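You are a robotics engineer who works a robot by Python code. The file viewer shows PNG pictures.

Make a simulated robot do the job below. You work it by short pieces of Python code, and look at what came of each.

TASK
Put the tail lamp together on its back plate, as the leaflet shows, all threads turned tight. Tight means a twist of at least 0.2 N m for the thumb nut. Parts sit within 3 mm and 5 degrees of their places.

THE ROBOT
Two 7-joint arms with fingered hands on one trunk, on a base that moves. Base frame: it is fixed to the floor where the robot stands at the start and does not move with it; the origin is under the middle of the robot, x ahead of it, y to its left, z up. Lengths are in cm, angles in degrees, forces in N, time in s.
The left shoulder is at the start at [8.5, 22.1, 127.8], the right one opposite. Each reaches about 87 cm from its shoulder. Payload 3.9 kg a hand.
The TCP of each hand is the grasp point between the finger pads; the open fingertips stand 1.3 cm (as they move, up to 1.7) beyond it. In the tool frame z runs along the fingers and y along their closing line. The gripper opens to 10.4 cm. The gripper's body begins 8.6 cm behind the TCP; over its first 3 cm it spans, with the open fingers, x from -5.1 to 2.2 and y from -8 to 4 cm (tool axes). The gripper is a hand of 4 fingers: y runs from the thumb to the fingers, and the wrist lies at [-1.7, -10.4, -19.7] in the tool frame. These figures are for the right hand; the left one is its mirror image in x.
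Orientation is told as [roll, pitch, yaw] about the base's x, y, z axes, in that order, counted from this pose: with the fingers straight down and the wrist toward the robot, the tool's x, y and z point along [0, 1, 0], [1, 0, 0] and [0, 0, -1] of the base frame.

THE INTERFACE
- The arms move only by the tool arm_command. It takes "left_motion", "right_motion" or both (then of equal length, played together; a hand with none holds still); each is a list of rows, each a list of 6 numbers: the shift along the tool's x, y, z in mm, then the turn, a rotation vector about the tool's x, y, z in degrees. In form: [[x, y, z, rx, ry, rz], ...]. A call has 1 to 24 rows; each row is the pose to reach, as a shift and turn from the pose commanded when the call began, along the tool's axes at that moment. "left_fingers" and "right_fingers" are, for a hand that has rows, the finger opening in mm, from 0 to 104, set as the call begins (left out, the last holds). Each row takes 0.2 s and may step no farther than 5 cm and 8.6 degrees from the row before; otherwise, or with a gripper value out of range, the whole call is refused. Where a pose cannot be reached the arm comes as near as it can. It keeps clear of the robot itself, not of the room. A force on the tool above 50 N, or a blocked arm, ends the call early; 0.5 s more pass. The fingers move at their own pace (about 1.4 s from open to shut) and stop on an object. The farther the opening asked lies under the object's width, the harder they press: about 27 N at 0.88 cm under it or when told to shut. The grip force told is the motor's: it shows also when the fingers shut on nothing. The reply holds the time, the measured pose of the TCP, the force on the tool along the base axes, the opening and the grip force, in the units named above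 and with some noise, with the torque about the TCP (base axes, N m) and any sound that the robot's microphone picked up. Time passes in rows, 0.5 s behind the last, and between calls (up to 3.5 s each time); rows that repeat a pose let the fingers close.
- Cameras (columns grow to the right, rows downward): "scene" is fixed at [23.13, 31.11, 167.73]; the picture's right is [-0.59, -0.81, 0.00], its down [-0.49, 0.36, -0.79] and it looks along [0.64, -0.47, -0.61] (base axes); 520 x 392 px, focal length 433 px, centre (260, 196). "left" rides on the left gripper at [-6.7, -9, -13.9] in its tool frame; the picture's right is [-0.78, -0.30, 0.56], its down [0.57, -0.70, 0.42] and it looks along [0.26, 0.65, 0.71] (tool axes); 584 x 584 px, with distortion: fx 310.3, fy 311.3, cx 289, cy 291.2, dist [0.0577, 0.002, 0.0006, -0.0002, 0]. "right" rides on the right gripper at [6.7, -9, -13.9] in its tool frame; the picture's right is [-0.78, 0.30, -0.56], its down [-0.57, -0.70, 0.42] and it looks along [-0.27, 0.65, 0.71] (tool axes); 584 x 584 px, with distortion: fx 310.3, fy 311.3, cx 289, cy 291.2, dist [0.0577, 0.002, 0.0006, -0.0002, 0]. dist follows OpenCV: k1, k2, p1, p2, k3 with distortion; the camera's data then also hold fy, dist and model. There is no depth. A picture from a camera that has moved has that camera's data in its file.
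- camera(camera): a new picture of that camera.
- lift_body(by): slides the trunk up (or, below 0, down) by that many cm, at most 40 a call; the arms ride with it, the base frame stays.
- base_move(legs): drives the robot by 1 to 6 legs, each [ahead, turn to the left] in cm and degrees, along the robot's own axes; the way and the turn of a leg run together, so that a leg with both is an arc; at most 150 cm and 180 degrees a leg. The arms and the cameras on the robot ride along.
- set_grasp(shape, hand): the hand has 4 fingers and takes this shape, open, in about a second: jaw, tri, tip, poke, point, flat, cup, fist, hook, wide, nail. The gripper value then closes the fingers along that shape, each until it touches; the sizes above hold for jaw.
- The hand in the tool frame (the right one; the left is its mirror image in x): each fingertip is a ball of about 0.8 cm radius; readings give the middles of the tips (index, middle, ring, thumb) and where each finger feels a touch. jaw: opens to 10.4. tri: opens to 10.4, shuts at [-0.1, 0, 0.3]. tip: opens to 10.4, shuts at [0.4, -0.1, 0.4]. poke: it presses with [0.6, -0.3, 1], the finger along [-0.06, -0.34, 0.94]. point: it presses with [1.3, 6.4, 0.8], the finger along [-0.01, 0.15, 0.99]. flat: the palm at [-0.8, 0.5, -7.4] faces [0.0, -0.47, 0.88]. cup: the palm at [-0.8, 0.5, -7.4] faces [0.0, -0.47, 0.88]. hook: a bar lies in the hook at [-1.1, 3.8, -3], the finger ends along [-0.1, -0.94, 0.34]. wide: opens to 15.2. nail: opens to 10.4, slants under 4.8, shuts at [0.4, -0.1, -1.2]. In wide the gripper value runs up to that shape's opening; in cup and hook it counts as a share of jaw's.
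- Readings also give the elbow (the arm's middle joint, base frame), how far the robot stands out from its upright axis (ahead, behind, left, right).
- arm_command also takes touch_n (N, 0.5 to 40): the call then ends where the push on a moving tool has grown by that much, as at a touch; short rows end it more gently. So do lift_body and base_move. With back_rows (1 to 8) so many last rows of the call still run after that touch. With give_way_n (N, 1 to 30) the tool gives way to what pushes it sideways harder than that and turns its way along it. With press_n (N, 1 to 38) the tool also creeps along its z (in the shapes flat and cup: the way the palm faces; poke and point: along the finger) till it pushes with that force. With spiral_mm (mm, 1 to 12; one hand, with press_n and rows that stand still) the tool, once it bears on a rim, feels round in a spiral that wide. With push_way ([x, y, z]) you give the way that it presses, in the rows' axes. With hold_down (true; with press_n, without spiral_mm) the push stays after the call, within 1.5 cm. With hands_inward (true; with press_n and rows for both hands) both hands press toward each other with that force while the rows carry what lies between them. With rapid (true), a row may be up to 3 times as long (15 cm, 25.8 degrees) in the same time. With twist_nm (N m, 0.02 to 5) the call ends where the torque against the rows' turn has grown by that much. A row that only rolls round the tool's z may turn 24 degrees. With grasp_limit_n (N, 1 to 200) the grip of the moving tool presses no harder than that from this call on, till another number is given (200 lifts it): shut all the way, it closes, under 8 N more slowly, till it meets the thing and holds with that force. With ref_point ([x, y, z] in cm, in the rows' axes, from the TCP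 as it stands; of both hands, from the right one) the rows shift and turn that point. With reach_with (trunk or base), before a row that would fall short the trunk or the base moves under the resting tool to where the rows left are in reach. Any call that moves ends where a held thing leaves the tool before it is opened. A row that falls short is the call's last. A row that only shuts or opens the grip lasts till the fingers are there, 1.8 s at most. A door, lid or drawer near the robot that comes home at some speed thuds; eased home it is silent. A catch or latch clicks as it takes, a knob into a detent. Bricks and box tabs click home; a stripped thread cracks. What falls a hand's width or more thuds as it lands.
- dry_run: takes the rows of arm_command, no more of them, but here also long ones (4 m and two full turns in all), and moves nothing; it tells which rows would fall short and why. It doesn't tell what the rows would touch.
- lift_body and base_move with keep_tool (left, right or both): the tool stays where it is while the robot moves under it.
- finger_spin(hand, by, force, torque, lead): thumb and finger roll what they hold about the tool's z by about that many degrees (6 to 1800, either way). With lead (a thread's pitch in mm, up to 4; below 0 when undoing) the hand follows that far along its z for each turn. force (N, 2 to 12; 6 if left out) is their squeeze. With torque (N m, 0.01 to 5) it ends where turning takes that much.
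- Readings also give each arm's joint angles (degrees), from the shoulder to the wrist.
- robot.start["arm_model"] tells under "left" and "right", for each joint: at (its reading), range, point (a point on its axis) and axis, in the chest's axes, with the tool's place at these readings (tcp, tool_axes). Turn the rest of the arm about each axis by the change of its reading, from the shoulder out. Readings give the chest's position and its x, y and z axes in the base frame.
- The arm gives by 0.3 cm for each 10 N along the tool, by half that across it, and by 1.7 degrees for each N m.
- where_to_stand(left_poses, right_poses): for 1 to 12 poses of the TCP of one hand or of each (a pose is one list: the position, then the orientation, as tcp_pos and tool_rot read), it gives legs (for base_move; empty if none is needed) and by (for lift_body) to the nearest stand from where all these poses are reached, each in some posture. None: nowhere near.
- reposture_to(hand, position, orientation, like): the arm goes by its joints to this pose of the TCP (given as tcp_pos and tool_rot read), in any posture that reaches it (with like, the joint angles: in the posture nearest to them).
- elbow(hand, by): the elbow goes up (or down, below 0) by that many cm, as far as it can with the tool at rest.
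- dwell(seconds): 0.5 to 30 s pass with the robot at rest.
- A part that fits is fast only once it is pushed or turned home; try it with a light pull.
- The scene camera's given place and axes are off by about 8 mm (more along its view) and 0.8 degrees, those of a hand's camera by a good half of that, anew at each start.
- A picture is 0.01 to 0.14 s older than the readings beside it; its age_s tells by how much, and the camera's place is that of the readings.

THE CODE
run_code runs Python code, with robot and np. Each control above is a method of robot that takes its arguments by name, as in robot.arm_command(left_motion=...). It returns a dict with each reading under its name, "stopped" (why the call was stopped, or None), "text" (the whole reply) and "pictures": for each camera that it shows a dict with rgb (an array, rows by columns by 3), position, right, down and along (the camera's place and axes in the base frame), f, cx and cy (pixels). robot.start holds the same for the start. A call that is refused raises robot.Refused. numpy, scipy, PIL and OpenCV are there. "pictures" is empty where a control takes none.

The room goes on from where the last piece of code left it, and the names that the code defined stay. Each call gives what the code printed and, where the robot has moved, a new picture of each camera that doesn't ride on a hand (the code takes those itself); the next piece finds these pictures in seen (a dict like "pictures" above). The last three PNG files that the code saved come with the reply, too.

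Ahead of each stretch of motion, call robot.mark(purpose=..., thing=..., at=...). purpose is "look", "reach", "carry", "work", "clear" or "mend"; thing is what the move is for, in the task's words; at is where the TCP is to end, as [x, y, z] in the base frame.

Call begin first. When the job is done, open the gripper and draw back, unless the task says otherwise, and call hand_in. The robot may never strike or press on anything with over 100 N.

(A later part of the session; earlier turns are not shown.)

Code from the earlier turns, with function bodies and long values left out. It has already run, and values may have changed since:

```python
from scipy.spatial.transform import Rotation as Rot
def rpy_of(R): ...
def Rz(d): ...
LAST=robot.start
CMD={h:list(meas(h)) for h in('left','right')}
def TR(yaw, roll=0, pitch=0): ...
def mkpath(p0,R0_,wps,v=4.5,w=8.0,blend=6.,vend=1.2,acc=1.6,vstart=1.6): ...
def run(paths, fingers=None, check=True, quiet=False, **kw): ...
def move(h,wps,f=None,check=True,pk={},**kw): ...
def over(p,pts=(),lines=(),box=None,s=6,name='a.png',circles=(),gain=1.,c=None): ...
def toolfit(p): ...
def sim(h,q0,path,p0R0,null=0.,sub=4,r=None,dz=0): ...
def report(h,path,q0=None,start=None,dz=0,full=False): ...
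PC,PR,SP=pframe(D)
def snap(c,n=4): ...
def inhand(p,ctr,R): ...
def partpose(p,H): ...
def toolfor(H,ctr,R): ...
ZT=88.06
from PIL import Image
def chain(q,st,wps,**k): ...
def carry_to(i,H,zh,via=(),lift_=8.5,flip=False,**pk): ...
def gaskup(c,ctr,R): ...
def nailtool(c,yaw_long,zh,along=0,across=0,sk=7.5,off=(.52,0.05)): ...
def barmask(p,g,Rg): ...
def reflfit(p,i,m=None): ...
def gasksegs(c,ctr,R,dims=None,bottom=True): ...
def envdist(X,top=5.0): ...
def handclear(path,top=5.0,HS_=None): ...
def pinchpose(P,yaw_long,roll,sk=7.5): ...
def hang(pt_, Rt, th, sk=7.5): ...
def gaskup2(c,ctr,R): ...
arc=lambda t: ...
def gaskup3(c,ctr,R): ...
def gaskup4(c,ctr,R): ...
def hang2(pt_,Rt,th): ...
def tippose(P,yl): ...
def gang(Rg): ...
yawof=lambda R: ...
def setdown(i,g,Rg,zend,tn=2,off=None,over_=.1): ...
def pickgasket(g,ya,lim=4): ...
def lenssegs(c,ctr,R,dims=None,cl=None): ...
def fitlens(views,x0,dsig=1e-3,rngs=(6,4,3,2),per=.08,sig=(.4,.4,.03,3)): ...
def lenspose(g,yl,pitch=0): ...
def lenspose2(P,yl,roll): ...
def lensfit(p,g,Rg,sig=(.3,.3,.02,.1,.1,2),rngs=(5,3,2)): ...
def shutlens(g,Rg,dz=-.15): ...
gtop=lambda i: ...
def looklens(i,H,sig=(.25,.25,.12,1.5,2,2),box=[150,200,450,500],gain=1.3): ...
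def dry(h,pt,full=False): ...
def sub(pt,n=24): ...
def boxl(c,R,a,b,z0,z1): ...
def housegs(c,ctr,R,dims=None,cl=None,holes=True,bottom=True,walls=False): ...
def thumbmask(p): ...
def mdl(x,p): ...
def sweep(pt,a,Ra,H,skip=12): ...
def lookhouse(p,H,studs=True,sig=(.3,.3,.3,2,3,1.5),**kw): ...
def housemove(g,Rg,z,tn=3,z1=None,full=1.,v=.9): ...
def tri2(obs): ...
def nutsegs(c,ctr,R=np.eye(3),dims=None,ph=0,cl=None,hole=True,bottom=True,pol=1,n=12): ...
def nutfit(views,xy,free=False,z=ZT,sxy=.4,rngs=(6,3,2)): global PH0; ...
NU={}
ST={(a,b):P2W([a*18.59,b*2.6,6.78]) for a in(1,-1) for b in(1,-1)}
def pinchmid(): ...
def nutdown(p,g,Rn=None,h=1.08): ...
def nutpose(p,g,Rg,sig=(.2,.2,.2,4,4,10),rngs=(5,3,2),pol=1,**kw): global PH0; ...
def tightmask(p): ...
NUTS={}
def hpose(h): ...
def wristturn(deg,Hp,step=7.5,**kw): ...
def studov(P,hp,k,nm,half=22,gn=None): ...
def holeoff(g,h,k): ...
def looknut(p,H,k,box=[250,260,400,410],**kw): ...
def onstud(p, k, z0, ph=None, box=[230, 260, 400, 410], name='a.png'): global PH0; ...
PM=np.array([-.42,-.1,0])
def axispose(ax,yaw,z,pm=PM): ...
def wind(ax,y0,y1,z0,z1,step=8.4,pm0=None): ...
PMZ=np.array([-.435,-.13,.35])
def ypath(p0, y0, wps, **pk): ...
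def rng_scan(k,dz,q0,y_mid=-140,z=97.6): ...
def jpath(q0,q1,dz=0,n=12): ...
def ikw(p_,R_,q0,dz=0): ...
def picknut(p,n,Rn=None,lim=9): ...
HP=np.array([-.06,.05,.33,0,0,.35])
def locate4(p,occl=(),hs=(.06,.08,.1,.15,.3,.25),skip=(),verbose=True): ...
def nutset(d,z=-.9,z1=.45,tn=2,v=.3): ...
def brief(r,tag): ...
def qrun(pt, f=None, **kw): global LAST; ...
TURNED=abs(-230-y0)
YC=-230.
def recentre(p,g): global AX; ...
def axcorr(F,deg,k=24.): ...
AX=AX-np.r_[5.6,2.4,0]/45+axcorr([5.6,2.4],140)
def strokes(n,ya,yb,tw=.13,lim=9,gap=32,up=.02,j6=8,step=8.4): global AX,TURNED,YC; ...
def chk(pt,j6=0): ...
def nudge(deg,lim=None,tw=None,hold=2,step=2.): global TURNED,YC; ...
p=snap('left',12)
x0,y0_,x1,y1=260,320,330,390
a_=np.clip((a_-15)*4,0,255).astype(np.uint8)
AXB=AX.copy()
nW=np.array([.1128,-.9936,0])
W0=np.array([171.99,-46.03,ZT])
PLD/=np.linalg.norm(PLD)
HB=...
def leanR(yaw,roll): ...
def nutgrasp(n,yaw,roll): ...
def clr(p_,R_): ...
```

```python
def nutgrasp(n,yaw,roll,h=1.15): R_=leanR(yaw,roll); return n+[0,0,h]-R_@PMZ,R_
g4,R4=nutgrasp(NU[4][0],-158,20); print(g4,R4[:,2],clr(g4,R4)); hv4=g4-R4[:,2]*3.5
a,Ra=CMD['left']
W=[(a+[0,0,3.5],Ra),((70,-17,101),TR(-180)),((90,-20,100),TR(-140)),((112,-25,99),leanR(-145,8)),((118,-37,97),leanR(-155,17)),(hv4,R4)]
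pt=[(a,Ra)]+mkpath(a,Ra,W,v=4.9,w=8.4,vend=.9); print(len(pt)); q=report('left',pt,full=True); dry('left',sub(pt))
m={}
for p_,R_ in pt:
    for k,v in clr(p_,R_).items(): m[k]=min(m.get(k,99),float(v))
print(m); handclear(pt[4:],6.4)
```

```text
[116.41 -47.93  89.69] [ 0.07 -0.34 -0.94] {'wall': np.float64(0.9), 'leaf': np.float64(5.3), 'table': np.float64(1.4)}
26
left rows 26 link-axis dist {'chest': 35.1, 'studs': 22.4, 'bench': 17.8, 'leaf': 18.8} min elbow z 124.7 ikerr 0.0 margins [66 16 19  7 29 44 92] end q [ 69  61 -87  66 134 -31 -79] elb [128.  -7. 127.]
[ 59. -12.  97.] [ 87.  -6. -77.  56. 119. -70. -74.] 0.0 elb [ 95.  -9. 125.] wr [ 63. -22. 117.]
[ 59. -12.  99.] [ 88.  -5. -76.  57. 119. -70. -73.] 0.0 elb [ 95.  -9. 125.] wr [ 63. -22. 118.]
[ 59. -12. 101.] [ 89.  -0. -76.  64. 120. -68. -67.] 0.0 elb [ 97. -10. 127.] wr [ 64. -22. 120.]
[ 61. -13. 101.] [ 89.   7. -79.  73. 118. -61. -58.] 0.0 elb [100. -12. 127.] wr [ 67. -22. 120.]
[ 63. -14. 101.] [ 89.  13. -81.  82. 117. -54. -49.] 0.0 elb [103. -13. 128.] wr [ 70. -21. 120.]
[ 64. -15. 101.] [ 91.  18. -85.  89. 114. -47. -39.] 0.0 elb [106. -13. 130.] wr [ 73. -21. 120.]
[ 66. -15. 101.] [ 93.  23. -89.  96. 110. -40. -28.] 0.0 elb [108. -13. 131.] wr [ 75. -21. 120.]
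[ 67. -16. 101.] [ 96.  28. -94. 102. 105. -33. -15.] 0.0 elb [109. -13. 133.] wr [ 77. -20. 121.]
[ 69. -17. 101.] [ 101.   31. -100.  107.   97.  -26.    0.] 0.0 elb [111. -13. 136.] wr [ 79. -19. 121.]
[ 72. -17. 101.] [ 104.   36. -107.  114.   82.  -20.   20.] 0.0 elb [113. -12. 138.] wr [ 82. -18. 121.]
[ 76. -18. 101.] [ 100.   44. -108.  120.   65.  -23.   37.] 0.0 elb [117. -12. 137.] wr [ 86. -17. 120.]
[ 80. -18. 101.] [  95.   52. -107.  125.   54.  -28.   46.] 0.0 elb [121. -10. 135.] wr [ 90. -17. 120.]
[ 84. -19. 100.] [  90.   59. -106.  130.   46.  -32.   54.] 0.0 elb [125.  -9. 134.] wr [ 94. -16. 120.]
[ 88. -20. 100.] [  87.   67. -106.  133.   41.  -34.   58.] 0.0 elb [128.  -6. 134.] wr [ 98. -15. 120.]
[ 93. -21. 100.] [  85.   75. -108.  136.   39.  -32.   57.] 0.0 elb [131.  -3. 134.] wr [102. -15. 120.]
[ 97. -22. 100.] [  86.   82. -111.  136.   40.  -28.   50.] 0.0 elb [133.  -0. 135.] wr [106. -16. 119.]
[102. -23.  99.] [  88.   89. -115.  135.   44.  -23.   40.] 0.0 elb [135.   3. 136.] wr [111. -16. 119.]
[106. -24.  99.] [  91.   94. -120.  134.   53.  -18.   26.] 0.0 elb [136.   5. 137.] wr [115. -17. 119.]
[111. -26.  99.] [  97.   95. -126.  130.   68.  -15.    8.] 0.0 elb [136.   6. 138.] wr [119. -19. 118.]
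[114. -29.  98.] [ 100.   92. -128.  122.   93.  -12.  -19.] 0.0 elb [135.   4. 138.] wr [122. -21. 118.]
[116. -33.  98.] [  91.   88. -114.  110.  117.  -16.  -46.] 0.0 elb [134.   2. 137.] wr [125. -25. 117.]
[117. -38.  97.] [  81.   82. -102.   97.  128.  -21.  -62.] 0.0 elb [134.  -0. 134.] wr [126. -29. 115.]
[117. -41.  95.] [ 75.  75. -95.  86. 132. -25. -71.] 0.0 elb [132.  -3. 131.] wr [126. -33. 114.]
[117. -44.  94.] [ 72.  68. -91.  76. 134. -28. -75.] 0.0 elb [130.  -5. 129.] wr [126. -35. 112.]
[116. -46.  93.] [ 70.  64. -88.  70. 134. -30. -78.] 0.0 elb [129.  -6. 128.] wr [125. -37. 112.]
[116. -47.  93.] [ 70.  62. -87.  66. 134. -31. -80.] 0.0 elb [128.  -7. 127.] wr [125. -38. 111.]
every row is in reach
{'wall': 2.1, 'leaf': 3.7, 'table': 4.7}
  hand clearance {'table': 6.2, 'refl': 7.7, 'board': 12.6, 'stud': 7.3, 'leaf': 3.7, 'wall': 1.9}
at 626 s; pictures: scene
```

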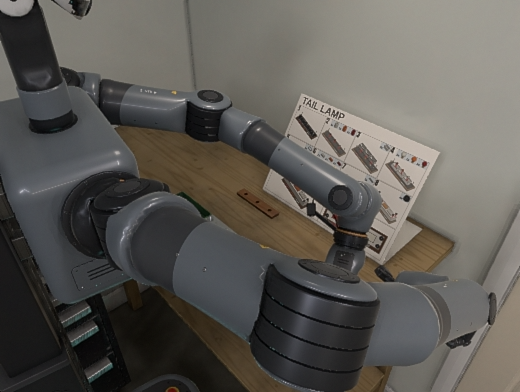

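```python
def pathinfo(pt,q0=None,start=None,dz=0):
    o=sim('left',q0 or LAST['left_joint angles'],pt,start or CMD['left'],dz=dz); qs=np.array([x[0] for x in o]); m={}
    for p_,R_ in pt:
        for k,v in clr(p_,R_).items(): m[k]=min(m.get(k,99),float(v))
    print(len(pt),'rows min|j6| %.0f j4max %.0f j2min %.0f err %.1f elbz %.0f'%(np.abs(qs[:,5]).min(),qs[:,3].max(),qs[:,1].min(),max(x[1] for x in o),min(x[3][2] for x in o)),qs[-1].round(0),m); return list(qs[-1])
for y1,y2 in((-190,-160),(-200,-180),(-180,-150)):
    W=[(a+[0,0,3.3],Ra),((76,-17,101),TR(y1)),((100,-21,99),TR(y2)),((115,-26,98),leanR((y2-158)/2,8)),((118.5,-38,96.5),leanR(-158,17)),(hv4,R4)]
    pt=[(a,Ra)]+mkpath(a,Ra,W,v=4.95,w=8.5,vend=1.0,acc=1.8); pathinfo(pt); handclear(pt[4:],6.4)
```

```text
22 rows min|j6| 23 j4max 132 j2min -6 err 0.0 elbz 125 [ 70.  62. -87.  66. 134. -32. -79.] {'wall': 2.1, 'leaf': 3.7, 'table': 4.7}
  hand clearance {'table': 6.2, 'refl': 7.6, 'board': 12.7, 'stud': 7.6, 'leaf': 3.7, 'wall': 1.9}
21 rows min|j6| 29 j4max 124 j2min -6 err 0.0 elbz 125 [ 67.  62. -82.  67. 129. -32. -77.] {'wall': 2.1, 'leaf': 3.7, 'table': 4.7}
  hand clearance {'table': 6.2, 'refl': 7.7, 'board': 13.0, 'stud': 8.3, 'leaf': 3.7, 'wall': 1.9}
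24 rows min|j6| 18 j4max 135 j2min -6 err 0.0 elbz 125 [ 71.  62. -89.  66. 137. -31. -81.] {'wall': 2.1, 'leaf': 3.7, 'table': 4.7}
  hand clearance {'table': 6.2, 'refl': 7.6, 'board': 12.5, 'stud': 7.4, 'leaf': 3.7, 'wall': 1.9}
at 626 s; pictures: none, as the robot has not moved
```

```python
import inspect
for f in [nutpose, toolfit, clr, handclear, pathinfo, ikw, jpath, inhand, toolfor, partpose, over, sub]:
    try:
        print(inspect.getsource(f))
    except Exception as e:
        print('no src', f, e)
print(CMD['left'][0], rpy_of(CMD['left'][1]), PM, PMZ, NU, NUTS, ST, nW, W0, g4, hv4, AXB, HP)
print(LAST['text'])
```

```text
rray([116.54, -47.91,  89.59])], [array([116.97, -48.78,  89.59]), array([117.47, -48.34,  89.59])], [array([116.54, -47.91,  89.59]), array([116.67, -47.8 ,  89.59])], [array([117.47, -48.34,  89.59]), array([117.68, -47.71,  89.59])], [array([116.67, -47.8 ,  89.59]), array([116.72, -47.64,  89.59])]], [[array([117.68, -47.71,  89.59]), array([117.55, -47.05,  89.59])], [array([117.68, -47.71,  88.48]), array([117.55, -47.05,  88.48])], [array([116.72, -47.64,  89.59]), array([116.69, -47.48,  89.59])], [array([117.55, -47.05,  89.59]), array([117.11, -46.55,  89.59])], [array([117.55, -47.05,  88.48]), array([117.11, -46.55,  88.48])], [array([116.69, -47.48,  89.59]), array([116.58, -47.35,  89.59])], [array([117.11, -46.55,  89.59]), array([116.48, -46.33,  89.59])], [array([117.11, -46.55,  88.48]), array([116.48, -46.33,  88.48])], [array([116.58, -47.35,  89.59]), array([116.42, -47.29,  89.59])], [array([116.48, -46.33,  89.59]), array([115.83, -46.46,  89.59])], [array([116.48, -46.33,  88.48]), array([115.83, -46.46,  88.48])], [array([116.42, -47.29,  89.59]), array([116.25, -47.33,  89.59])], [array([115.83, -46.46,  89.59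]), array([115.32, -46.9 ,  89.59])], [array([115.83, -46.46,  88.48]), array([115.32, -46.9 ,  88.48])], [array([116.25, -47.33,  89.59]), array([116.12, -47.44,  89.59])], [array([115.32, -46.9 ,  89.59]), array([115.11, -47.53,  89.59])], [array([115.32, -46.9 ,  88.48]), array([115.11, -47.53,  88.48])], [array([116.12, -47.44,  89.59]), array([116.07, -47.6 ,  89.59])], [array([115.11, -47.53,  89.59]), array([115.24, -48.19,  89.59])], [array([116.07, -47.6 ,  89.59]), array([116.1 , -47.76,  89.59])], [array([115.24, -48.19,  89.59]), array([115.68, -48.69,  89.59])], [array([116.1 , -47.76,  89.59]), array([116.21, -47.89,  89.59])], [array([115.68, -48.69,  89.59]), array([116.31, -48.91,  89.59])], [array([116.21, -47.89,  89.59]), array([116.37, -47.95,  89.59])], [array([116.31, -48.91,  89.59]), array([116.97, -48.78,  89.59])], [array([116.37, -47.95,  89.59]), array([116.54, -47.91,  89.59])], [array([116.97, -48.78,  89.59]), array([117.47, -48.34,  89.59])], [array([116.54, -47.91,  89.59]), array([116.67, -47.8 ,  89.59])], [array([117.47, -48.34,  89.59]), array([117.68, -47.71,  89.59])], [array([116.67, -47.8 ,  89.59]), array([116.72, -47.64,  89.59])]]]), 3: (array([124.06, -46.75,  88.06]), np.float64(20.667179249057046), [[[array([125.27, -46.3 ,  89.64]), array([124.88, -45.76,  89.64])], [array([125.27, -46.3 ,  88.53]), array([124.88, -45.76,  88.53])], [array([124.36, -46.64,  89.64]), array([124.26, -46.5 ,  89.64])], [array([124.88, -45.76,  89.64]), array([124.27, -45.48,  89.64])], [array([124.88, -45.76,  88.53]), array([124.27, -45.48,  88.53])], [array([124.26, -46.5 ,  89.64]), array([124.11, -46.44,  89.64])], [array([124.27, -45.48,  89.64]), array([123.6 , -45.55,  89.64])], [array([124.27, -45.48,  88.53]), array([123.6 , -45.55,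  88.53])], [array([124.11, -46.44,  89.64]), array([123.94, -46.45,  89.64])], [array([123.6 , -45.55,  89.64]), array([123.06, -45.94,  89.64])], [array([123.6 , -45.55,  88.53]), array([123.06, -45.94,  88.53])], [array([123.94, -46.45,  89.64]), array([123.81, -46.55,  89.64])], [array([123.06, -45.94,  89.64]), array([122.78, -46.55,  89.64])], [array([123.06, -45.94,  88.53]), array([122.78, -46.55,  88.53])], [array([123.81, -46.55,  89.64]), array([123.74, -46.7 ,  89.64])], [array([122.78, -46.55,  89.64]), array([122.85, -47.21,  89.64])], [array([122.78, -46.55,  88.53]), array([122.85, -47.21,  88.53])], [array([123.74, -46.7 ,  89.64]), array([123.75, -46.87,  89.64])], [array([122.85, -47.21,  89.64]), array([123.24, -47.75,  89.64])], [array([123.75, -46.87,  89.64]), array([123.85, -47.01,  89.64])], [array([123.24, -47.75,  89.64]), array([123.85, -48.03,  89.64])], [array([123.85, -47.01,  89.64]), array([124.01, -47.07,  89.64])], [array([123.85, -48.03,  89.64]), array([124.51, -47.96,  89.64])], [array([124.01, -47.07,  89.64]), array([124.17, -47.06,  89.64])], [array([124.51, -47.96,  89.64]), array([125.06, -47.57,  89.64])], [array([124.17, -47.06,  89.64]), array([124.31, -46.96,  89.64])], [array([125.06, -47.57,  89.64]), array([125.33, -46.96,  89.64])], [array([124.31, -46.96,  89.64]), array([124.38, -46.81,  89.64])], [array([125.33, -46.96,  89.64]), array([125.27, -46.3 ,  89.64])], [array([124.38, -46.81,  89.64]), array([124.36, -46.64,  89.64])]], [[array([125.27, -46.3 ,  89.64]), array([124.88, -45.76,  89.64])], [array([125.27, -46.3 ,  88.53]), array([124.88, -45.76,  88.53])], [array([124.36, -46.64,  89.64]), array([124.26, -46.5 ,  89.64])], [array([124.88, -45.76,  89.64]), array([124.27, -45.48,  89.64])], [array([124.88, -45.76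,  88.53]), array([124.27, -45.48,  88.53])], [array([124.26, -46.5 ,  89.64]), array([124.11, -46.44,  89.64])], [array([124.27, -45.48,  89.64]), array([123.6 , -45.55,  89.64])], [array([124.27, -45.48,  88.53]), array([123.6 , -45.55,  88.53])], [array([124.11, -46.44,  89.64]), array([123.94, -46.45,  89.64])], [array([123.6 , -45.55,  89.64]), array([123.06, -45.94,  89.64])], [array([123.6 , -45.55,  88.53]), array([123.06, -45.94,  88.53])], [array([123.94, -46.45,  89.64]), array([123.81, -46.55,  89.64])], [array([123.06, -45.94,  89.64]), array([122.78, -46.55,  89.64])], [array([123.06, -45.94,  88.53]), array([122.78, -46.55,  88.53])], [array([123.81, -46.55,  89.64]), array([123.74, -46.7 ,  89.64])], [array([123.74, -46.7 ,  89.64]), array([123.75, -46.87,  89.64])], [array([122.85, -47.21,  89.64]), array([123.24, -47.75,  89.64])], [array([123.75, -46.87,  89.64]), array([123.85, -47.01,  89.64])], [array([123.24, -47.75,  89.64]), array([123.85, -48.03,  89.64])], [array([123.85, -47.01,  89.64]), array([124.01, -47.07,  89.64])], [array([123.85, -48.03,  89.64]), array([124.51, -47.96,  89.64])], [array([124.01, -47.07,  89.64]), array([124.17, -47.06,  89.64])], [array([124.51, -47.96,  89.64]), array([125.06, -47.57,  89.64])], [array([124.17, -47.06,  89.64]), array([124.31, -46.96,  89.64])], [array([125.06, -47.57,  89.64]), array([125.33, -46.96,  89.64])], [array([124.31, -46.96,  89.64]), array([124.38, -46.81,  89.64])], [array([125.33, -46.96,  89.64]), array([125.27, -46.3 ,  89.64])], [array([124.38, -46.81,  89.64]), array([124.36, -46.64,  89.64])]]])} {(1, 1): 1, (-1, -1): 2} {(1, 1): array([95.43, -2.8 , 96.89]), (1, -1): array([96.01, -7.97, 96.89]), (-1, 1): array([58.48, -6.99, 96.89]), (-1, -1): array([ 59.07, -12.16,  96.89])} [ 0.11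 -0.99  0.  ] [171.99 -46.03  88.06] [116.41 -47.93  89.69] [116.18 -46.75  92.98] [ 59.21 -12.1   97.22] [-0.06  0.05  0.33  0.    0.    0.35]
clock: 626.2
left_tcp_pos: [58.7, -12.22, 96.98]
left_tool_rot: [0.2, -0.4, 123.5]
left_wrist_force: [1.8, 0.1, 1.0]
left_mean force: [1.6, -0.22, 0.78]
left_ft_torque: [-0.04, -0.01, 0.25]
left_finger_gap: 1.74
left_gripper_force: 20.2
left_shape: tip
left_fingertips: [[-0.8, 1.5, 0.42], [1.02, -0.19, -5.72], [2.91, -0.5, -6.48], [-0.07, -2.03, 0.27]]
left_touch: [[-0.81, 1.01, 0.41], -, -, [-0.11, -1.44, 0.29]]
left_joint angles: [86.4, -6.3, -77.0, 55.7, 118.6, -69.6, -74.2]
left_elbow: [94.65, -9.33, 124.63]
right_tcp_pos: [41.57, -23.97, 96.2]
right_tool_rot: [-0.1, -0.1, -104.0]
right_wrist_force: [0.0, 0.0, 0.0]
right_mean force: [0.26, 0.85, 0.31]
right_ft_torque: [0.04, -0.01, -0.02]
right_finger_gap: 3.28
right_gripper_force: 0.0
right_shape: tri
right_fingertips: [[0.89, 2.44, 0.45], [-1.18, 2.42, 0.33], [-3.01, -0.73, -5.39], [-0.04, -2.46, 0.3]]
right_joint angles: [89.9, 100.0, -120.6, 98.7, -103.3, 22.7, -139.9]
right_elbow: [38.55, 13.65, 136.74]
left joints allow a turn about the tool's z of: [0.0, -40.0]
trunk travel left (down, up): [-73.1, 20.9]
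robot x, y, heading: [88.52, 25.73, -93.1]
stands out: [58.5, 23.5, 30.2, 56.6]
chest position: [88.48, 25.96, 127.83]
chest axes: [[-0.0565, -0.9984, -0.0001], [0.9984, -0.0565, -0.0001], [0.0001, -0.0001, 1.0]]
at 626 s; pictures: none, as the robot has not moved
```

```python
a,Ra=CMD['left']
g4,R4=nutgrasp(NU[4][0],-158,20); hv4=g4-3.5*R4[:,2]
W=[(a+[0,0,3.3],Ra),((76,-17,101),TR(-200)),((100,-21,99),TR(-180)),((115,-26,98),leanR(-169,8)),((118.5,-38,96.5),leanR(-158,17)),(hv4,R4)]
pt=[(a,Ra)]*2+mkpath(a,Ra,W,v=4.95,w=8.5,vend=1.0,acc=1.8)
print(len(pt),g4,hv4,R4[:,2]@nW)
report('left',pt); dry('left',pt,True)
for p_,R_ in pt: print(p_.round(1),np.round(rpy_of(R_),0))
```

```text
22 [116.41 -47.93  89.69] [116.18 -46.75  92.98] 0.3409358366631577
left rows 22 link-axis dist {'chest': 34.7, 'studs': 22.4, 'bench': 17.8, 'leaf': 18.8} min elbow z 124.7 ikerr 0.0 margins [81 16 54 19 35 44 95] end q [ 66  61 -82  67 128 -32 -76] elb [129.  -6. 126.]
every row is in reach
left fingertips at the last pose, as now bent (base frame): [[114.2, -47.4, 92.4], [116.1, -46.4, 98.6], [117.0, -47.7, 99.9], [117.7, -46.7, 92.5]]
[ 58.8 -12.2  97. ] [  0.  -0. 123.]
[ 58.8 -12.2  97. ] [  0.  -0. 123.]
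[ 58.8 -12.2  98.6] [  0.  -0. 123.]
[ 60.6 -12.7 100.4] [  0.  -0. 127.]
[ 64.6 -13.8 100.6] [  0.  -0. 136.]
[ 68.5 -14.9 100.7] [  0.  -0. 144.]
[ 72.5 -16.  100.8] [  0.  -0. 152.]
[ 77.2 -17.1 100.8] [  0.  -0. 160.]
[ 82.  -18.  100.5] [  0.   0. 165.]
[ 86.8 -18.8 100.1] [  0.   0. 169.]
[ 91.6 -19.6  99.7] [  0.   0. 173.]
[ 96.4 -20.4  99.3] [  0.  -0. 177.]
[101.1 -21.5  98.9] [   1.   -0. -179.]
[105.8 -22.9  98.6] [   3.   -0. -176.]
[110.4 -24.5  98.3] [   6.   -1. -172.]
[114.3 -27.3  97.9] [   9.   -1. -168.]
[116.6 -31.5  97.3] [  12.   -2. -164.]
[117.7 -36.2  96.6] [  15.   -3. -160.]
[117.7 -40.7  95.4] [  18.   -3. -159.]
[116.9 -43.9  94.1] [  19.   -4. -159.]
[116.4 -45.9  93.3] [  19.   -4. -159.]
[116.2 -46.8  93. ] [  20.   -4. -159.]
at 626 s; pictures: scene
```

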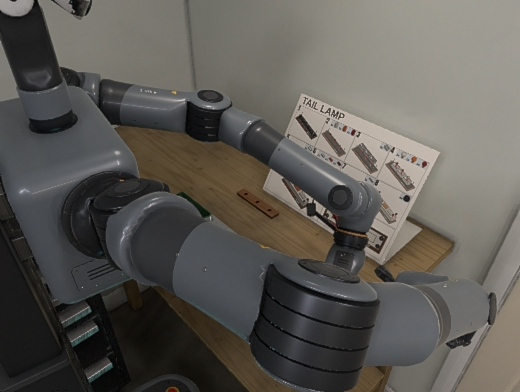

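```python
robot.mark(purpose='reach',thing='thumb nut (third)',at=[float(x) for x in g4])
r=run({'left':pt},{'left':34})
p=snap('left',6); n=nutfit([p],NU[4][0][:2])
over(p,lines=n[2][0],box=[150,200,450,500],s=3,gain=1.4,name='a.png')
print(pinchmid(),LAST['left_fingertips'])
```

```text
t 631.9 stopped: None base [88.52, 25.73, -93.2] chest [88.38, 25.83, 127.54]
  left [115.91, -47.38, 93.04] [19.2, -3.8, -159.4] F [0.4, 0.0, 0.3] T [0.02, -0.03, 0.02] gap 3.24 gf 0.1 q [67.8, 60.8, -82.8, 64.6, 131.3, -34.2, -78.9] elb [127.98, -6.85, 125.8]
  + left joints allow a turn about the tool's z of [30.0, -20.0]
  !! off by [-0.32 -0.51  0.05] [ 0.41  0.21 -0.72]
  err [-0.32 -0.51  0.05] [ 0.41  0.21 -0.72]
  nut [116.36 -47.39] phase 27 dims [1.31 1.6  0.33 0.55] score 24
[-0.52 -0.11  0.46] [[-0.88, 2.36, 0.53], [1.21, -0.4, -4.63], [2.95, -0.73, -5.39], [-0.16, -2.58, 0.38]]
at 632 s; pictures: scene, a.png
```

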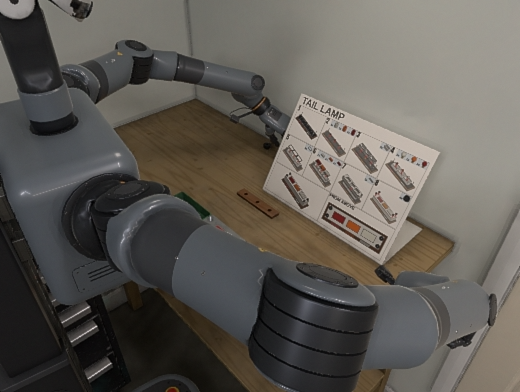

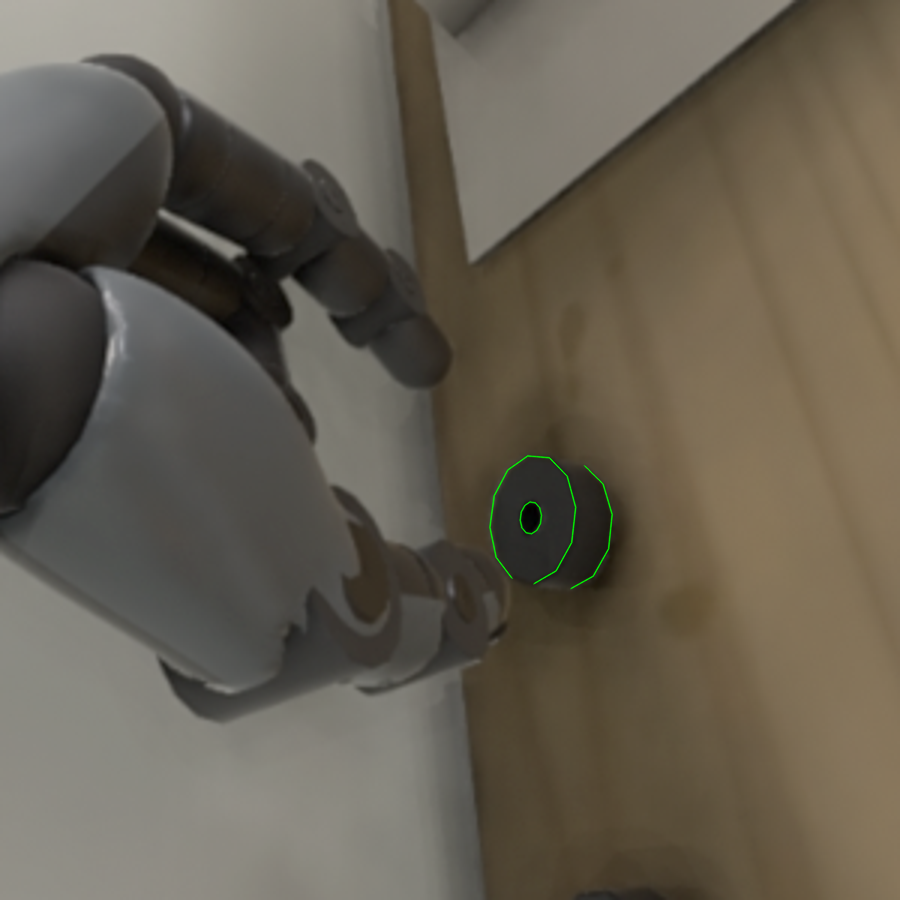

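```python
pt_,Rt=toolfit(p); print(pt_,rpy_of(Rt),CMD['left'][0],rpy_of(CMD['left'][1]),PMZ,PM,PLD)
tW=np.array([nW[1],-nW[0],0])
s0=(n[0]-W0)@tW
ln=[np.array([W0+tW*(s0+t) for t in np.linspace(-15,15,30)])]
over(p,lines=n[2][0]+ln,box=[100,100,484,584],s=2,gain=1.4,name='a.png')
print('nut from wall',(W0-n[0])@nW)
```

```text
[115.86 -47.26  93.04] [  19.21   -3.78 -159.34] [115.86 -47.26  93.04] [  19.21   -3.78 -159.34] [-0.43 -0.13  0.35] [-0.42 -0.1   0.  ] [-0.19  0.98  0.  ]
nut from wall 4.927550043042709
at 632 s; pictures: a.png
```

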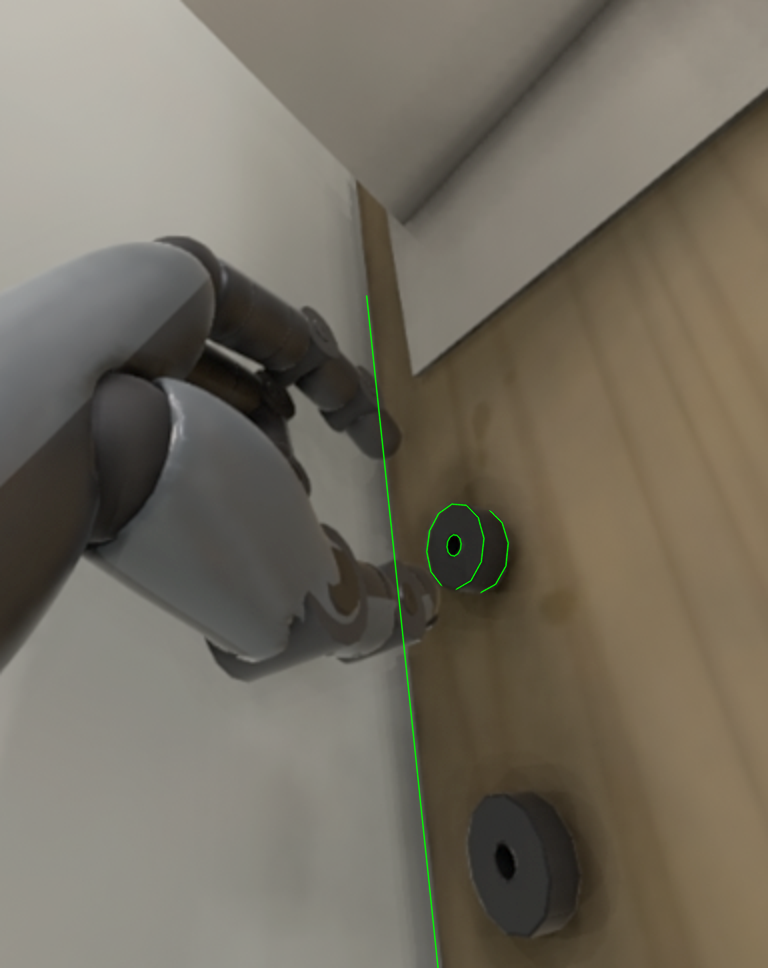

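```python
n4=n
g4,R4=nutgrasp(n4[0],-158,20,h=1.2)
r=move('left',[(g4-1.8*R4[:,2],R4),(g4,R4)],touch_n=3,pk=dict(v=.7,blend=.4,vend=.3,vstart=.7,acc=.2))
p=snap('left',6); n=nutfit([p],n4[0][:2]); a,Ra=toolfit(p); e=Ra.T@(n[0]+[0,0,1.15]-a); print('nut grip centre in tool',e.round(2),'PMZ',PMZ,'mid',pinchmid())
over(p,lines=n[2][0],box=[200,260,400,460],s=4,gain=1.4,name='b.png')
```

```text
rows 7
t 633.9 stopped: None base [88.52, 25.73, -93.2] chest [88.38, 25.81, 127.55]
  left [116.32, -47.94, 89.69] [20.1, -3.9, -158.4] F [0.4, -0.2, 0.1] T [0.02, -0.01, 0.02] gap 3.24 gf 0.0 q [63.6, 56.0, -79.3, 57.9, 130.9, -33.7, -82.8] elb [126.93, -7.32, 123.51]
  + left joints allow a turn about the tool's z of [20.0, -50.0]
  err [ 0.03 -0.29 -0.03] [-0.53 -0.08  0.34]
  nut [116.41 -47.67] phase 10 dims [1.32 1.61 0.33 0.54] score 10
nut grip centre in tool [-0.44 -0.15  0.37] PMZ [-0.43 -0.13  0.35] mid [-0.52 -0.11  0.46]
at 634 s; pictures: scene, b.png
```

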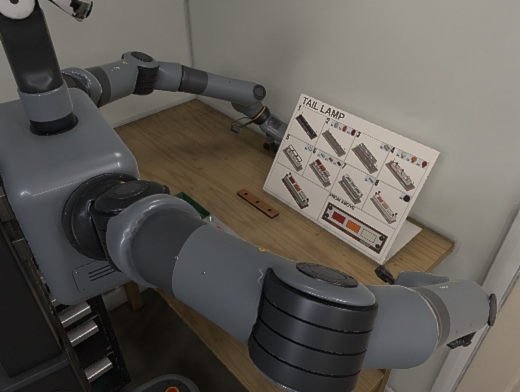

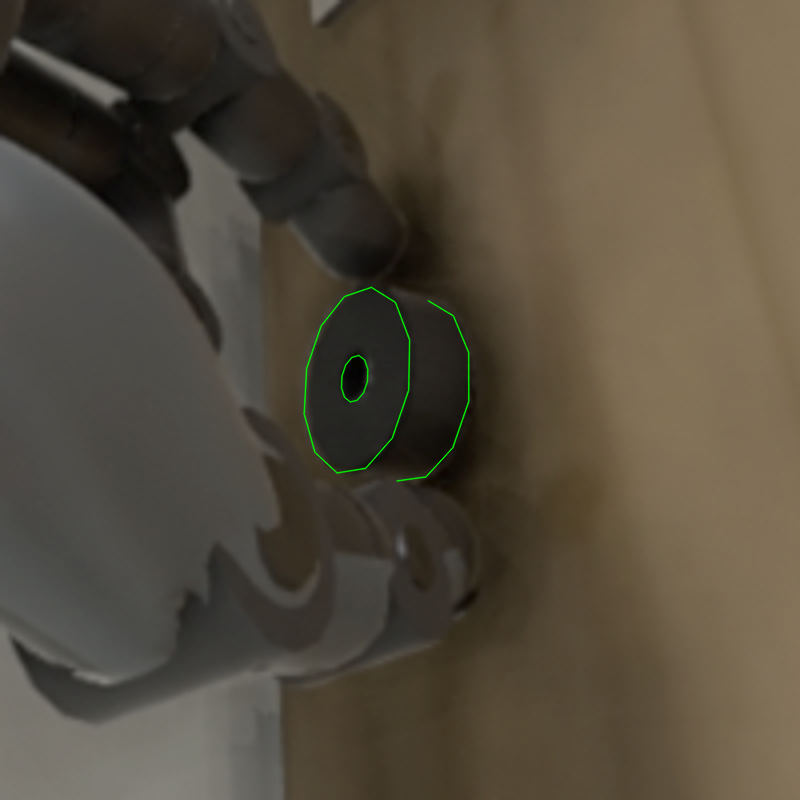

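```python
p0,R_=CMD['left']
r=run({'left':[(p0,R_)]*3},{'left':0},grasp_limit_n=9,check=False)
p=snap('left',6); g,Rg,ls=nutpose(p,n[0],Rz(n[1]),sig=(.3,.3,.1,2,2,10)); H=inhand(p,g,Rg); print('  in hand',H[0],'tilt',(Rg[:2,2]*57.3).round(1),g, LAST['left_touch'],LAST['left_fingertips'])
over(p,lines=ls,box=[200,260,400,460],s=4,gain=1.4,name='b.png')
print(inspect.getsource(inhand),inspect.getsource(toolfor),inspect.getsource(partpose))
```

```text
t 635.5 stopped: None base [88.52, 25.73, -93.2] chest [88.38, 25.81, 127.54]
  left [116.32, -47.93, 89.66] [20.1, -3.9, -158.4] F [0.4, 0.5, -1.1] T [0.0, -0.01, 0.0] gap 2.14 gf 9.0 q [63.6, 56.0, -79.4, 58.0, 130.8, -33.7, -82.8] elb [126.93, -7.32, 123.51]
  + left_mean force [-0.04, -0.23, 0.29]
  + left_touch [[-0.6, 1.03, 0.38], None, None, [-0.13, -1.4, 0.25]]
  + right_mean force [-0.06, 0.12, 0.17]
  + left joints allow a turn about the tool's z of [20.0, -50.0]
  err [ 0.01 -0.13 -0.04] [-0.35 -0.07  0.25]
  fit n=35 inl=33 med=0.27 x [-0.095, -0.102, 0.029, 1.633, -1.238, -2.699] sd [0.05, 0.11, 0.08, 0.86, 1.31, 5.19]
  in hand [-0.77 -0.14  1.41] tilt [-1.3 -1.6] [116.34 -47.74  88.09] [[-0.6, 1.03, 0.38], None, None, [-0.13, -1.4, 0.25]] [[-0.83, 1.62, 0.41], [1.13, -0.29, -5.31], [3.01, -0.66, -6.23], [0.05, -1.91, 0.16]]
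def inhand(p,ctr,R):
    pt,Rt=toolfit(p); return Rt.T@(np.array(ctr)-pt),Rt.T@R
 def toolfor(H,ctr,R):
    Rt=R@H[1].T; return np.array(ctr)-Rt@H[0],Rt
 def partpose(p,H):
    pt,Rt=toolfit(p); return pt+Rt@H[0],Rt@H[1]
at 636 s; pictures: scene, b.png
```

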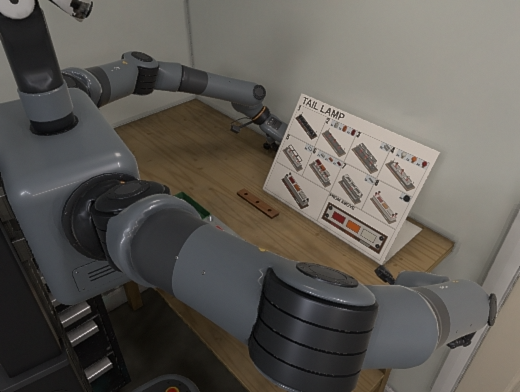

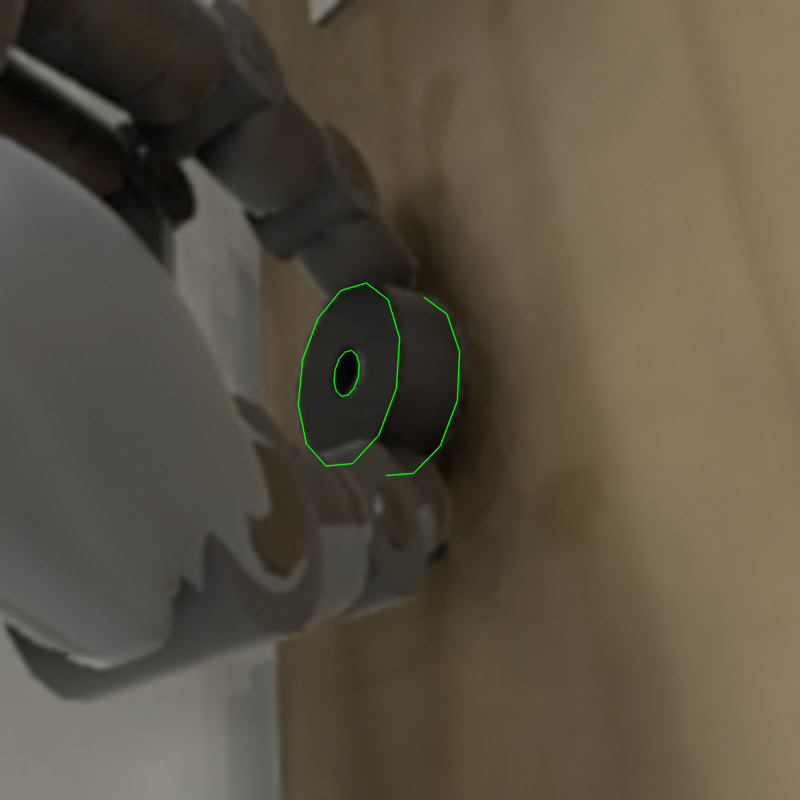

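```python
H4=(H[0].copy(),H[1].copy())
a,Ra=CMD['left']; at_,Rt_=toolfit(p)
Hup=(H[0],Rt_.T@Rz(np.degrees(np.arctan2(Rg[1,0],Rg[0,0]))))
kD=(-1,1)
def placepose(k,yaw,Hh,up=1.0,R0_=Rt_,yaw0=-158):
    R_=Rz(yaw-yaw0)@R0_; return ST[k]+[0,0,up]-R_@Hh[0],R_
for yw in(-95,-105,-120,-140,-158):
    tp,Rp=placepose(kD,yw,H)
    W=[(a-3.3*Ra[:,2],Ra),((118.5,-38,96.5),leanR(-158,18)),((115,-26,98.5),leanR(-160,10)),((100,-20,100.5),leanR(-155+(yw+158)*.2,6)),((76,-12,102),leanR((yw-150)/2,14)),(tp+[1,0,2.2],Rp),(tp,Rp)]
    pt=mkpath(a,Ra,W,v=4.9,w=8.5,vend=.8,acc=1.6,vstart=1.0); print(yw,tp.round(2),np.round(rpy_of(Rp)))
    q=report('left',pt)
    if len(pt)<=24: dry('left',pt)
```

```text
-95 [58.72 -7.04 99.49] [ 20.  -4. -95.]
left rows 21 link-axis dist {'chest': 34.2, 'studs': 23.3, 'bench': 15.5, 'leaf': 18.6} min elbow z 122.0 ikerr 2.4 margins [82  1 43  1 33  1 68] end q [  87  -22  -87   72   47 -109  103] elb [ 89.  -4. 122.]
left hand would fall short: row 19, 20, 21 (row 19: the arm would meet the robot's body; short by 3.0 cm and 5.0 degrees; no clear posture reaches the last pose from here; it does with the tool turned by [3.0, 30.0, -2.0] degrees about the base axes; with reach_with the robot looks for a place from which the rows are in reach)
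-105 [58.7  -7.08 99.49] [  20.   -4. -105.]
left rows 21 link-axis dist {'chest': 34.2, 'studs': 23.4, 'bench': 15.5, 'leaf': 18.6} min elbow z 121.9 ikerr 2.1 margins [84  3 43  1 33  6 74] end q [  85  -19  -88   79   42 -106   97] elb [ 90.  -5. 122.]
left hand would fall short: row 19, 20, 21 (row 19: the arm would meet the robot's body; short by 1.8 cm and 2.0 degrees; no clear posture reaches the last pose from here; it does with the tool turned by [-7.0, 13.0, -4.0] degrees about the base axes; with reach_with the robot looks for a place from which the rows are in reach)
-120 [58.67 -7.14 99.49] [  20.   -4. -120.]
left rows 21 link-axis dist {'chest': 34.2, 'studs': 23.5, 'bench': 15.5, 'leaf': 18.6} min elbow z 122.3 ikerr 1.7 margins [84 10 43  1 33 14 83] end q [ 85 -12 -90  89  37 -98  88] elb [ 93.  -7. 122.]
every row is in reach
-140 [58.61 -7.19 99.49] [  20.   -4. -140.]
left rows 21 link-axis dist {'chest': 34.2, 'studs': 23.7, 'bench': 15.5, 'leaf': 18.6} min elbow z 122.8 ikerr 1.1 margins [85 18 44  1 33 27 91] end q [ 84  -4 -92  99  31 -85  76] elb [ 96.  -9. 123.]
every row is in reach
-158 [58.54 -7.22 99.49] [  20.   -4. -158.]
left rows 21 link-axis dist {'chest': 34.2, 'studs': 23.8, 'bench': 15.5, 'leaf': 18.6} min elbow z 123.0 ikerr 0.4 margins [86 26 44  1 33 41 91] end q [ 83   3 -93 104  27 -71  63] elb [100. -11. 123.]
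every row is in reach
at 636 s; pictures: scene
```

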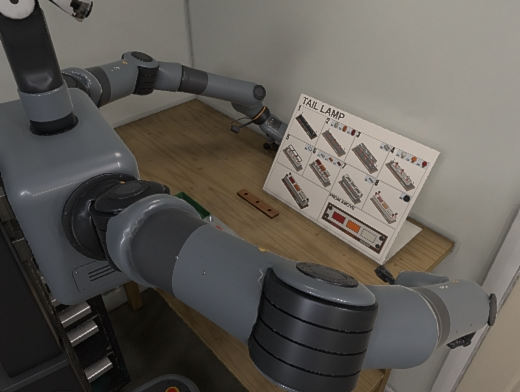

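```python
for yw,ym,ymid in((-135,-22,-172),(-135,-23.5,-165),(-150,-22,-175)):
    tp,Rp=placepose(kD,yw,H)
    W=[(a-3.3*Ra[:,2],Ra),((118.5,-38,96.5),leanR(-160,17)),((115,-27,98.5),leanR((ymid-165)/2,7)),((100,ym,100.5),leanR(ymid,0)),((76,-14,102),leanR((yw+ymid)/2,10)),(tp+[1,0,2.2],Rp),(tp,Rp)]
    pt=mkpath(a,Ra,W,v=4.9,w=8.5,vend=.8,acc=1.6,vstart=1.0); print(yw,tp.round(2),np.round(rpy_of(Rp)))
    q=report('left',pt,full=(ym==-22 and yw==-135))
    # leaning first stroke
    ax=ST[kD]; st=[(ax+Rz(-d)@(tp-[0,0,1.9]-ax),Rz(-d)@Rp) for d in np.arange(0,110,8)]
    o=sim('left',q,st,(tp,Rp))
    for (qq,e,s_,el,w),d in list(zip(o,np.arange(0,110,8)))[::3]: print('   ',yw-d,qq.round(0),round(e,1))
```

```text
-135 [58.63 -7.18 99.49] [  20.   -4. -135.]
left rows 21 link-axis dist {'chest': 34.2, 'studs': 24.4, 'bench': 15.5, 'leaf': 18.6} min elbow z 123.6 ikerr 0.0 margins [82 16 47  7 33 25 90] end q [ 86  -6 -92  97  34 -87  81] elb [ 95.  -9. 124.]
[116. -48.  91.] [ 65.  58. -81.  61. 130. -33. -81.] 0.0 elb [127.  -7. 124.] wr [125. -39. 109.]
[116. -46.  93.] [ 67.  64. -83.  69. 130. -31. -77.] 0.0 elb [129.  -6. 126.] wr [125. -37. 111.]
[117. -43.  95.] [ 68.  72. -86.  81. 130. -30. -74.] 0.0 elb [132.  -3. 129.] wr [126. -34. 113.]
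[118. -38.  96.] [ 70.  81. -88.  92. 130. -31. -72.] 0.0 elb [134.  -0. 131.] wr [127. -31. 115.]
[117. -34.  97.] [ 71.  87. -89. 101. 130. -34. -70.] 0.0 elb [135.   2. 133.] wr [127. -28. 116.]
[115. -29.  98.] [ 73.  91. -90. 109. 129. -36. -67.] 0.0 elb [136.   4. 134.] wr [126. -25. 118.]
[112. -26.  99.] [ 75.  93. -91. 116. 125. -37. -60.] 0.0 elb [136.   4. 135.] wr [122. -24. 118.]
[107. -24. 100.] [ 78.  90. -92. 121. 120. -36. -51.] 0.0 elb [135.   3. 135.] wr [118. -23. 119.]
[103. -23. 100.] [ 81.  87. -94. 125. 114. -35. -40.] 0.0 elb [134.   2. 135.] wr [113. -22. 120.]
[ 98. -21. 101.] [ 84.  83. -97. 130. 102. -31. -24.] 0.0 elb [133.  -0. 135.] wr [109. -21. 120.]
[ 94. -20. 101.] [  86.   79. -100.  135.   81.  -28.    1.] 0.0 elb [132.  -2. 135.] wr [104. -18. 121.]
[ 89. -18. 101.] [ 82.  72. -98. 137.  58. -32.  24.] 0.0 elb [130.  -4. 133.] wr [ 99. -16. 121.]
[ 85. -17. 101.] [ 79.  64. -94. 137.  45. -41.  40.] 0.0 elb [128.  -7. 130.] wr [ 95. -13. 121.]
[ 80. -15. 102.] [ 78.  54. -92. 135.  37. -50.  51.] 0.0 elb [124. -10. 128.] wr [ 90. -10. 121.]
[ 76. -14. 102.] [ 79.  42. -92. 132.  33. -61.  61.] 0.0 elb [119. -12. 127.] wr [ 84.  -7. 121.]
[ 71. -12. 102.] [ 81.  29. -92. 126.  31. -71.  68.] 0.0 elb [112. -13. 126.] wr [ 79.  -4. 121.]
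[ 67. -10. 102.] [ 83.  17. -92. 119.  32. -80.  74.] 0.0 elb [106. -13. 125.] wr [ 73.  -0. 121.]
[ 63.  -9. 102.] [ 85.   6. -91. 110.  33. -86.  78.] 0.0 elb [100. -12. 125.] wr [ 69.   2. 120.]
[ 60.  -7. 102.] [ 87.  -2. -91. 103.  35. -90.  80.] 0.0 elb [ 97. -10. 124.] wr [ 65.   4. 120.]
[ 59.  -7. 100.] [ 87.  -5. -92.  99.  34. -89.  81.] 0.0 elb [ 95.  -9. 124.] wr [ 64.   5. 118.]
[59. -7. 99.] [ 86.  -6. -93.  97.  34. -88.  81.] 0.0 elb [ 95.  -9. 124.] wr [ 63.   5. 118.]
    -135 [ 85.  -7. -95.  96.  33. -86.  82.] 0.0
    -159 [ 87.   3. -98. 104.  28. -66.  69.] 0.0
    -183 [  90.   11. -101.  106.   28.  -43.   52.] 0.0
    -207 [ 100.   13. -108.  103.   39.  -15.   33.] 0.0
    -231 [ 117.    5. -123.   93.   44.   21.   27.] 0.0
-135 [58.63 -7.18 99.49] [  20.   -4. -135.]
left rows 21 link-axis dist {'chest': 34.2, 'studs': 24.4, 'bench': 15.5, 'leaf': 18.6} min elbow z 124.0 ikerr 0.0 margins [81 16 46  7 33 25 90] end q [ 87  -6 -93  97  34 -87  81] elb [ 95.  -9. 124.]
    -135 [ 86.  -7. -96.  96.  34. -86.  83.] 0.0
    -159 [ 88.   3. -99. 104.  28. -66.  69.] 0.0
    -183 [  91.   10. -101.  106.   28.  -42.   53.] 0.0
    -207 [ 101.   13. -108.  103.   39.  -14.   34.] 0.0
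    -231 [ 117.    5. -123.   92.   42.   20.   29.] 0.0
-150 [58.58 -7.21 99.49] [  20.   -4. -150.]
left rows 21 link-axis dist {'chest': 34.2, 'studs': 24.4, 'bench': 15.5, 'leaf': 18.6} min elbow z 123.6 ikerr 0.0 margins [83 22 48  8 33 36 91] end q [ 85   0 -93 102  29 -77  70] elb [ 98. -10. 124.]
    -150 [ 84.  -1. -96. 101.  28. -76.  72.] 0.0
    -174 [ 86.   8. -99. 106.  27. -53.  56.] 0.0
    -198 [  93.   13. -103.  105.   35.  -28.   36.] 0.0
    -222 [ 113.    8. -118.   99.   51.    8.   23.] 0.0
    -246 [ 122.   -3. -130.   83.   42.   40.   24.] 0.0
at 636 s; pictures: none, as the robot has not moved
```

```python
yw=-135; ym=-22; ymid=-172
tp,Rp=placepose(kD,yw,H)
W=[(a-3.3*Ra[:,2],Ra),((118.5,-38,96.5),leanR(-160,17)),((115,-27,98.5),leanR((ymid-165)/2,7)),((100,ym,100.5),leanR(ymid,0)),((76,-14,102),leanR((yw+ymid)/2,10)),(tp+[1,0,2.2],Rp),(tp,Rp)]
pt=mkpath(a,Ra,W,v=4.9,w=8.5,vend=.8,acc=1.6,vstart=1.0)
q=report('left',pt); dry('left',pt)
s0=axispose(ST[kD],-95,97.6)
st=mkpath(tp,Rp,[s0],v=4.9,w=8.4)+wind(ST[kD],-95,-245,97.6,97.5)
o=sim('left',q,st,(tp,Rp))
for (qq,e,s_,el,w),(p_,R_) in list(zip(o,st))[::2]: print('   ',np.round(rpy_of(R_)),qq.round(0),round(e,1),el.round(0))
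```

```text
left rows 21 link-axis dist {'chest': 34.2, 'studs': 24.4, 'bench': 15.5, 'leaf': 18.6} min elbow z 123.6 ikerr 0.0 margins [82 16 47  7 33 25 90] end q [ 86  -6 -92  97  34 -87  81] elb [ 95.  -9. 124.]
every row is in reach
    [  19.   -4. -133.] [ 86.  -7. -93.  97.  34. -89.  83.] 0.0 [ 95.  -9. 123.]
    [  12.   -4. -120.] [ 82.  -8. -91.  95.  34. -93.  93.] 0.0 [ 95.  -8. 121.]
    [   5.   -2. -106.] [ 77.  -9. -89.  92.  34. -98. 104.] 0.0 [ 95.  -8. 119.]
    [  1.  -0. -97.] [  74.  -10.  -87.   91.   34. -100.  111.] 0.0 [ 95.  -7. 118.]
    [   0.    0. -103.] [ 75.  -7. -88.  94.  33. -95. 107.] 0.0 [ 96.  -8. 118.]
    [   0.    0. -120.] [ 76.  -1. -89. 100.  33. -84.  95.] 0.0 [ 99. -10. 119.]
    [   0.    0. -137.] [ 77.   4. -90. 103.  34. -71.  82.] 0.0 [101. -11. 121.]
    [   0.    0. -153.] [ 79.   8. -90. 103.  39. -58.  66.] 0.0 [103. -12. 122.]
    [   0.    0. -170.] [ 82.  11. -91. 102.  50. -46.  46.] 0.0 [103. -12. 124.]
    [  0.   0. 173.] [ 87.  11. -91.  99.  70. -37.  20.] 0.0 [103. -12. 126.]
    [  0.   0. 157.] [ 87.   8. -86.  92.  92. -41. -14.] 0.0 [101. -12. 126.]
    [  0.   0. 140.] [ 84.   3. -80.  82. 105. -53. -42.] 0.0 [ 99. -11. 124.]
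    [  0.   0. 123.] [ 83.  -4. -75.  70. 111. -67. -63.] 0.0 [ 96. -10. 123.]
at 636 s; pictures: scene
```

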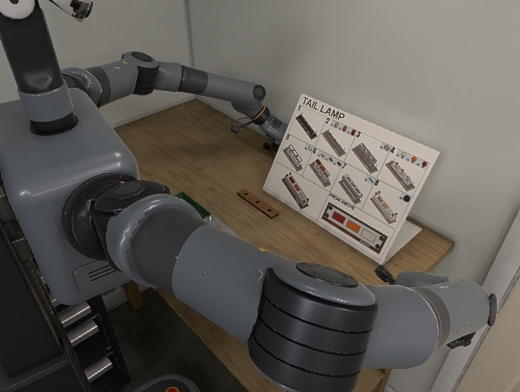

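```python
print([clr(*x) for x in pt[:7]])
robot.mark(purpose='carry',thing='thumb nut (third)',at=[float(x) for x in tp-[0,0,1.9]])
r=run({'left':pt})
p=snap('left',6); g,Rg,Hn,d=looknut(p,H,kD,box=[220,260,400,440]); print('g-ST',(PR.T@(g-ST[kD])).round(2))
```

```text
[{'wall': np.float64(1.3), 'leaf': np.float64(4.7), 'table': np.float64(2.4)}, {'wall': np.float64(2.5), 'leaf': np.float64(3.9), 'table': np.float64(4.5)}, {'wall': np.float64(5.9), 'leaf': np.float64(5.3), 'table': np.float64(6.3)}, {'wall': np.float64(10.1), 'leaf': np.float64(5.5), 'table': np.float64(7.9)}, {'wall': np.float64(14.6), 'leaf': np.float64(6.5), 'table': np.float64(9.1)}, {'wall': np.float64(18.9), 'leaf': np.float64(7.7), 'table': np.float64(9.9)}, {'wall': np.float64(22.0), 'leaf': np.float64(8.4), 'table': np.float64(10.8)}]
t 640.2 stopped: None base [88.52, 25.73, -93.1] chest [88.31, 25.77, 127.94]
  left [58.55, -7.04, 99.07] [20.1, -4.0, -135.4] F [0.0, 1.0, 0.0] T [0.02, 0.0, 0.01] gap 2.14 gf 9.2 q [92.6, -6.5, -95.9, 97.6, 38.4, -84.2, 86.2] elb [94.06, -9.02, 126.68]
  + left_touch [[-0.75, 1.16, 0.4], None, None, [-0.06, -1.29, 0.2]]
  + left joints allow a turn about the tool's z of [100.0, -10.0]
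  err [-0.06  0.25 -0.16] [-0.04  0.07  0.06]
  fit n=41 inl=31 med=0.36 x [-0.007, 0.027, -0.002, -0.576, -1.284, -1.511] sd [0.02, 0.08, 0.05, 0.86, 1.63, 3.77]
  nut base from hole axis/stud top [-0.01  0.12  0.92] tilt [-1.9 -1.1] in hand [-0.77 -0.16  1.42] housing [-0.06  0.06  0.2  -0.13 -0.17 -0.09]
g-ST [-0.08  0.23  0.86]
at 640 s; pictures: scene, a.png
```

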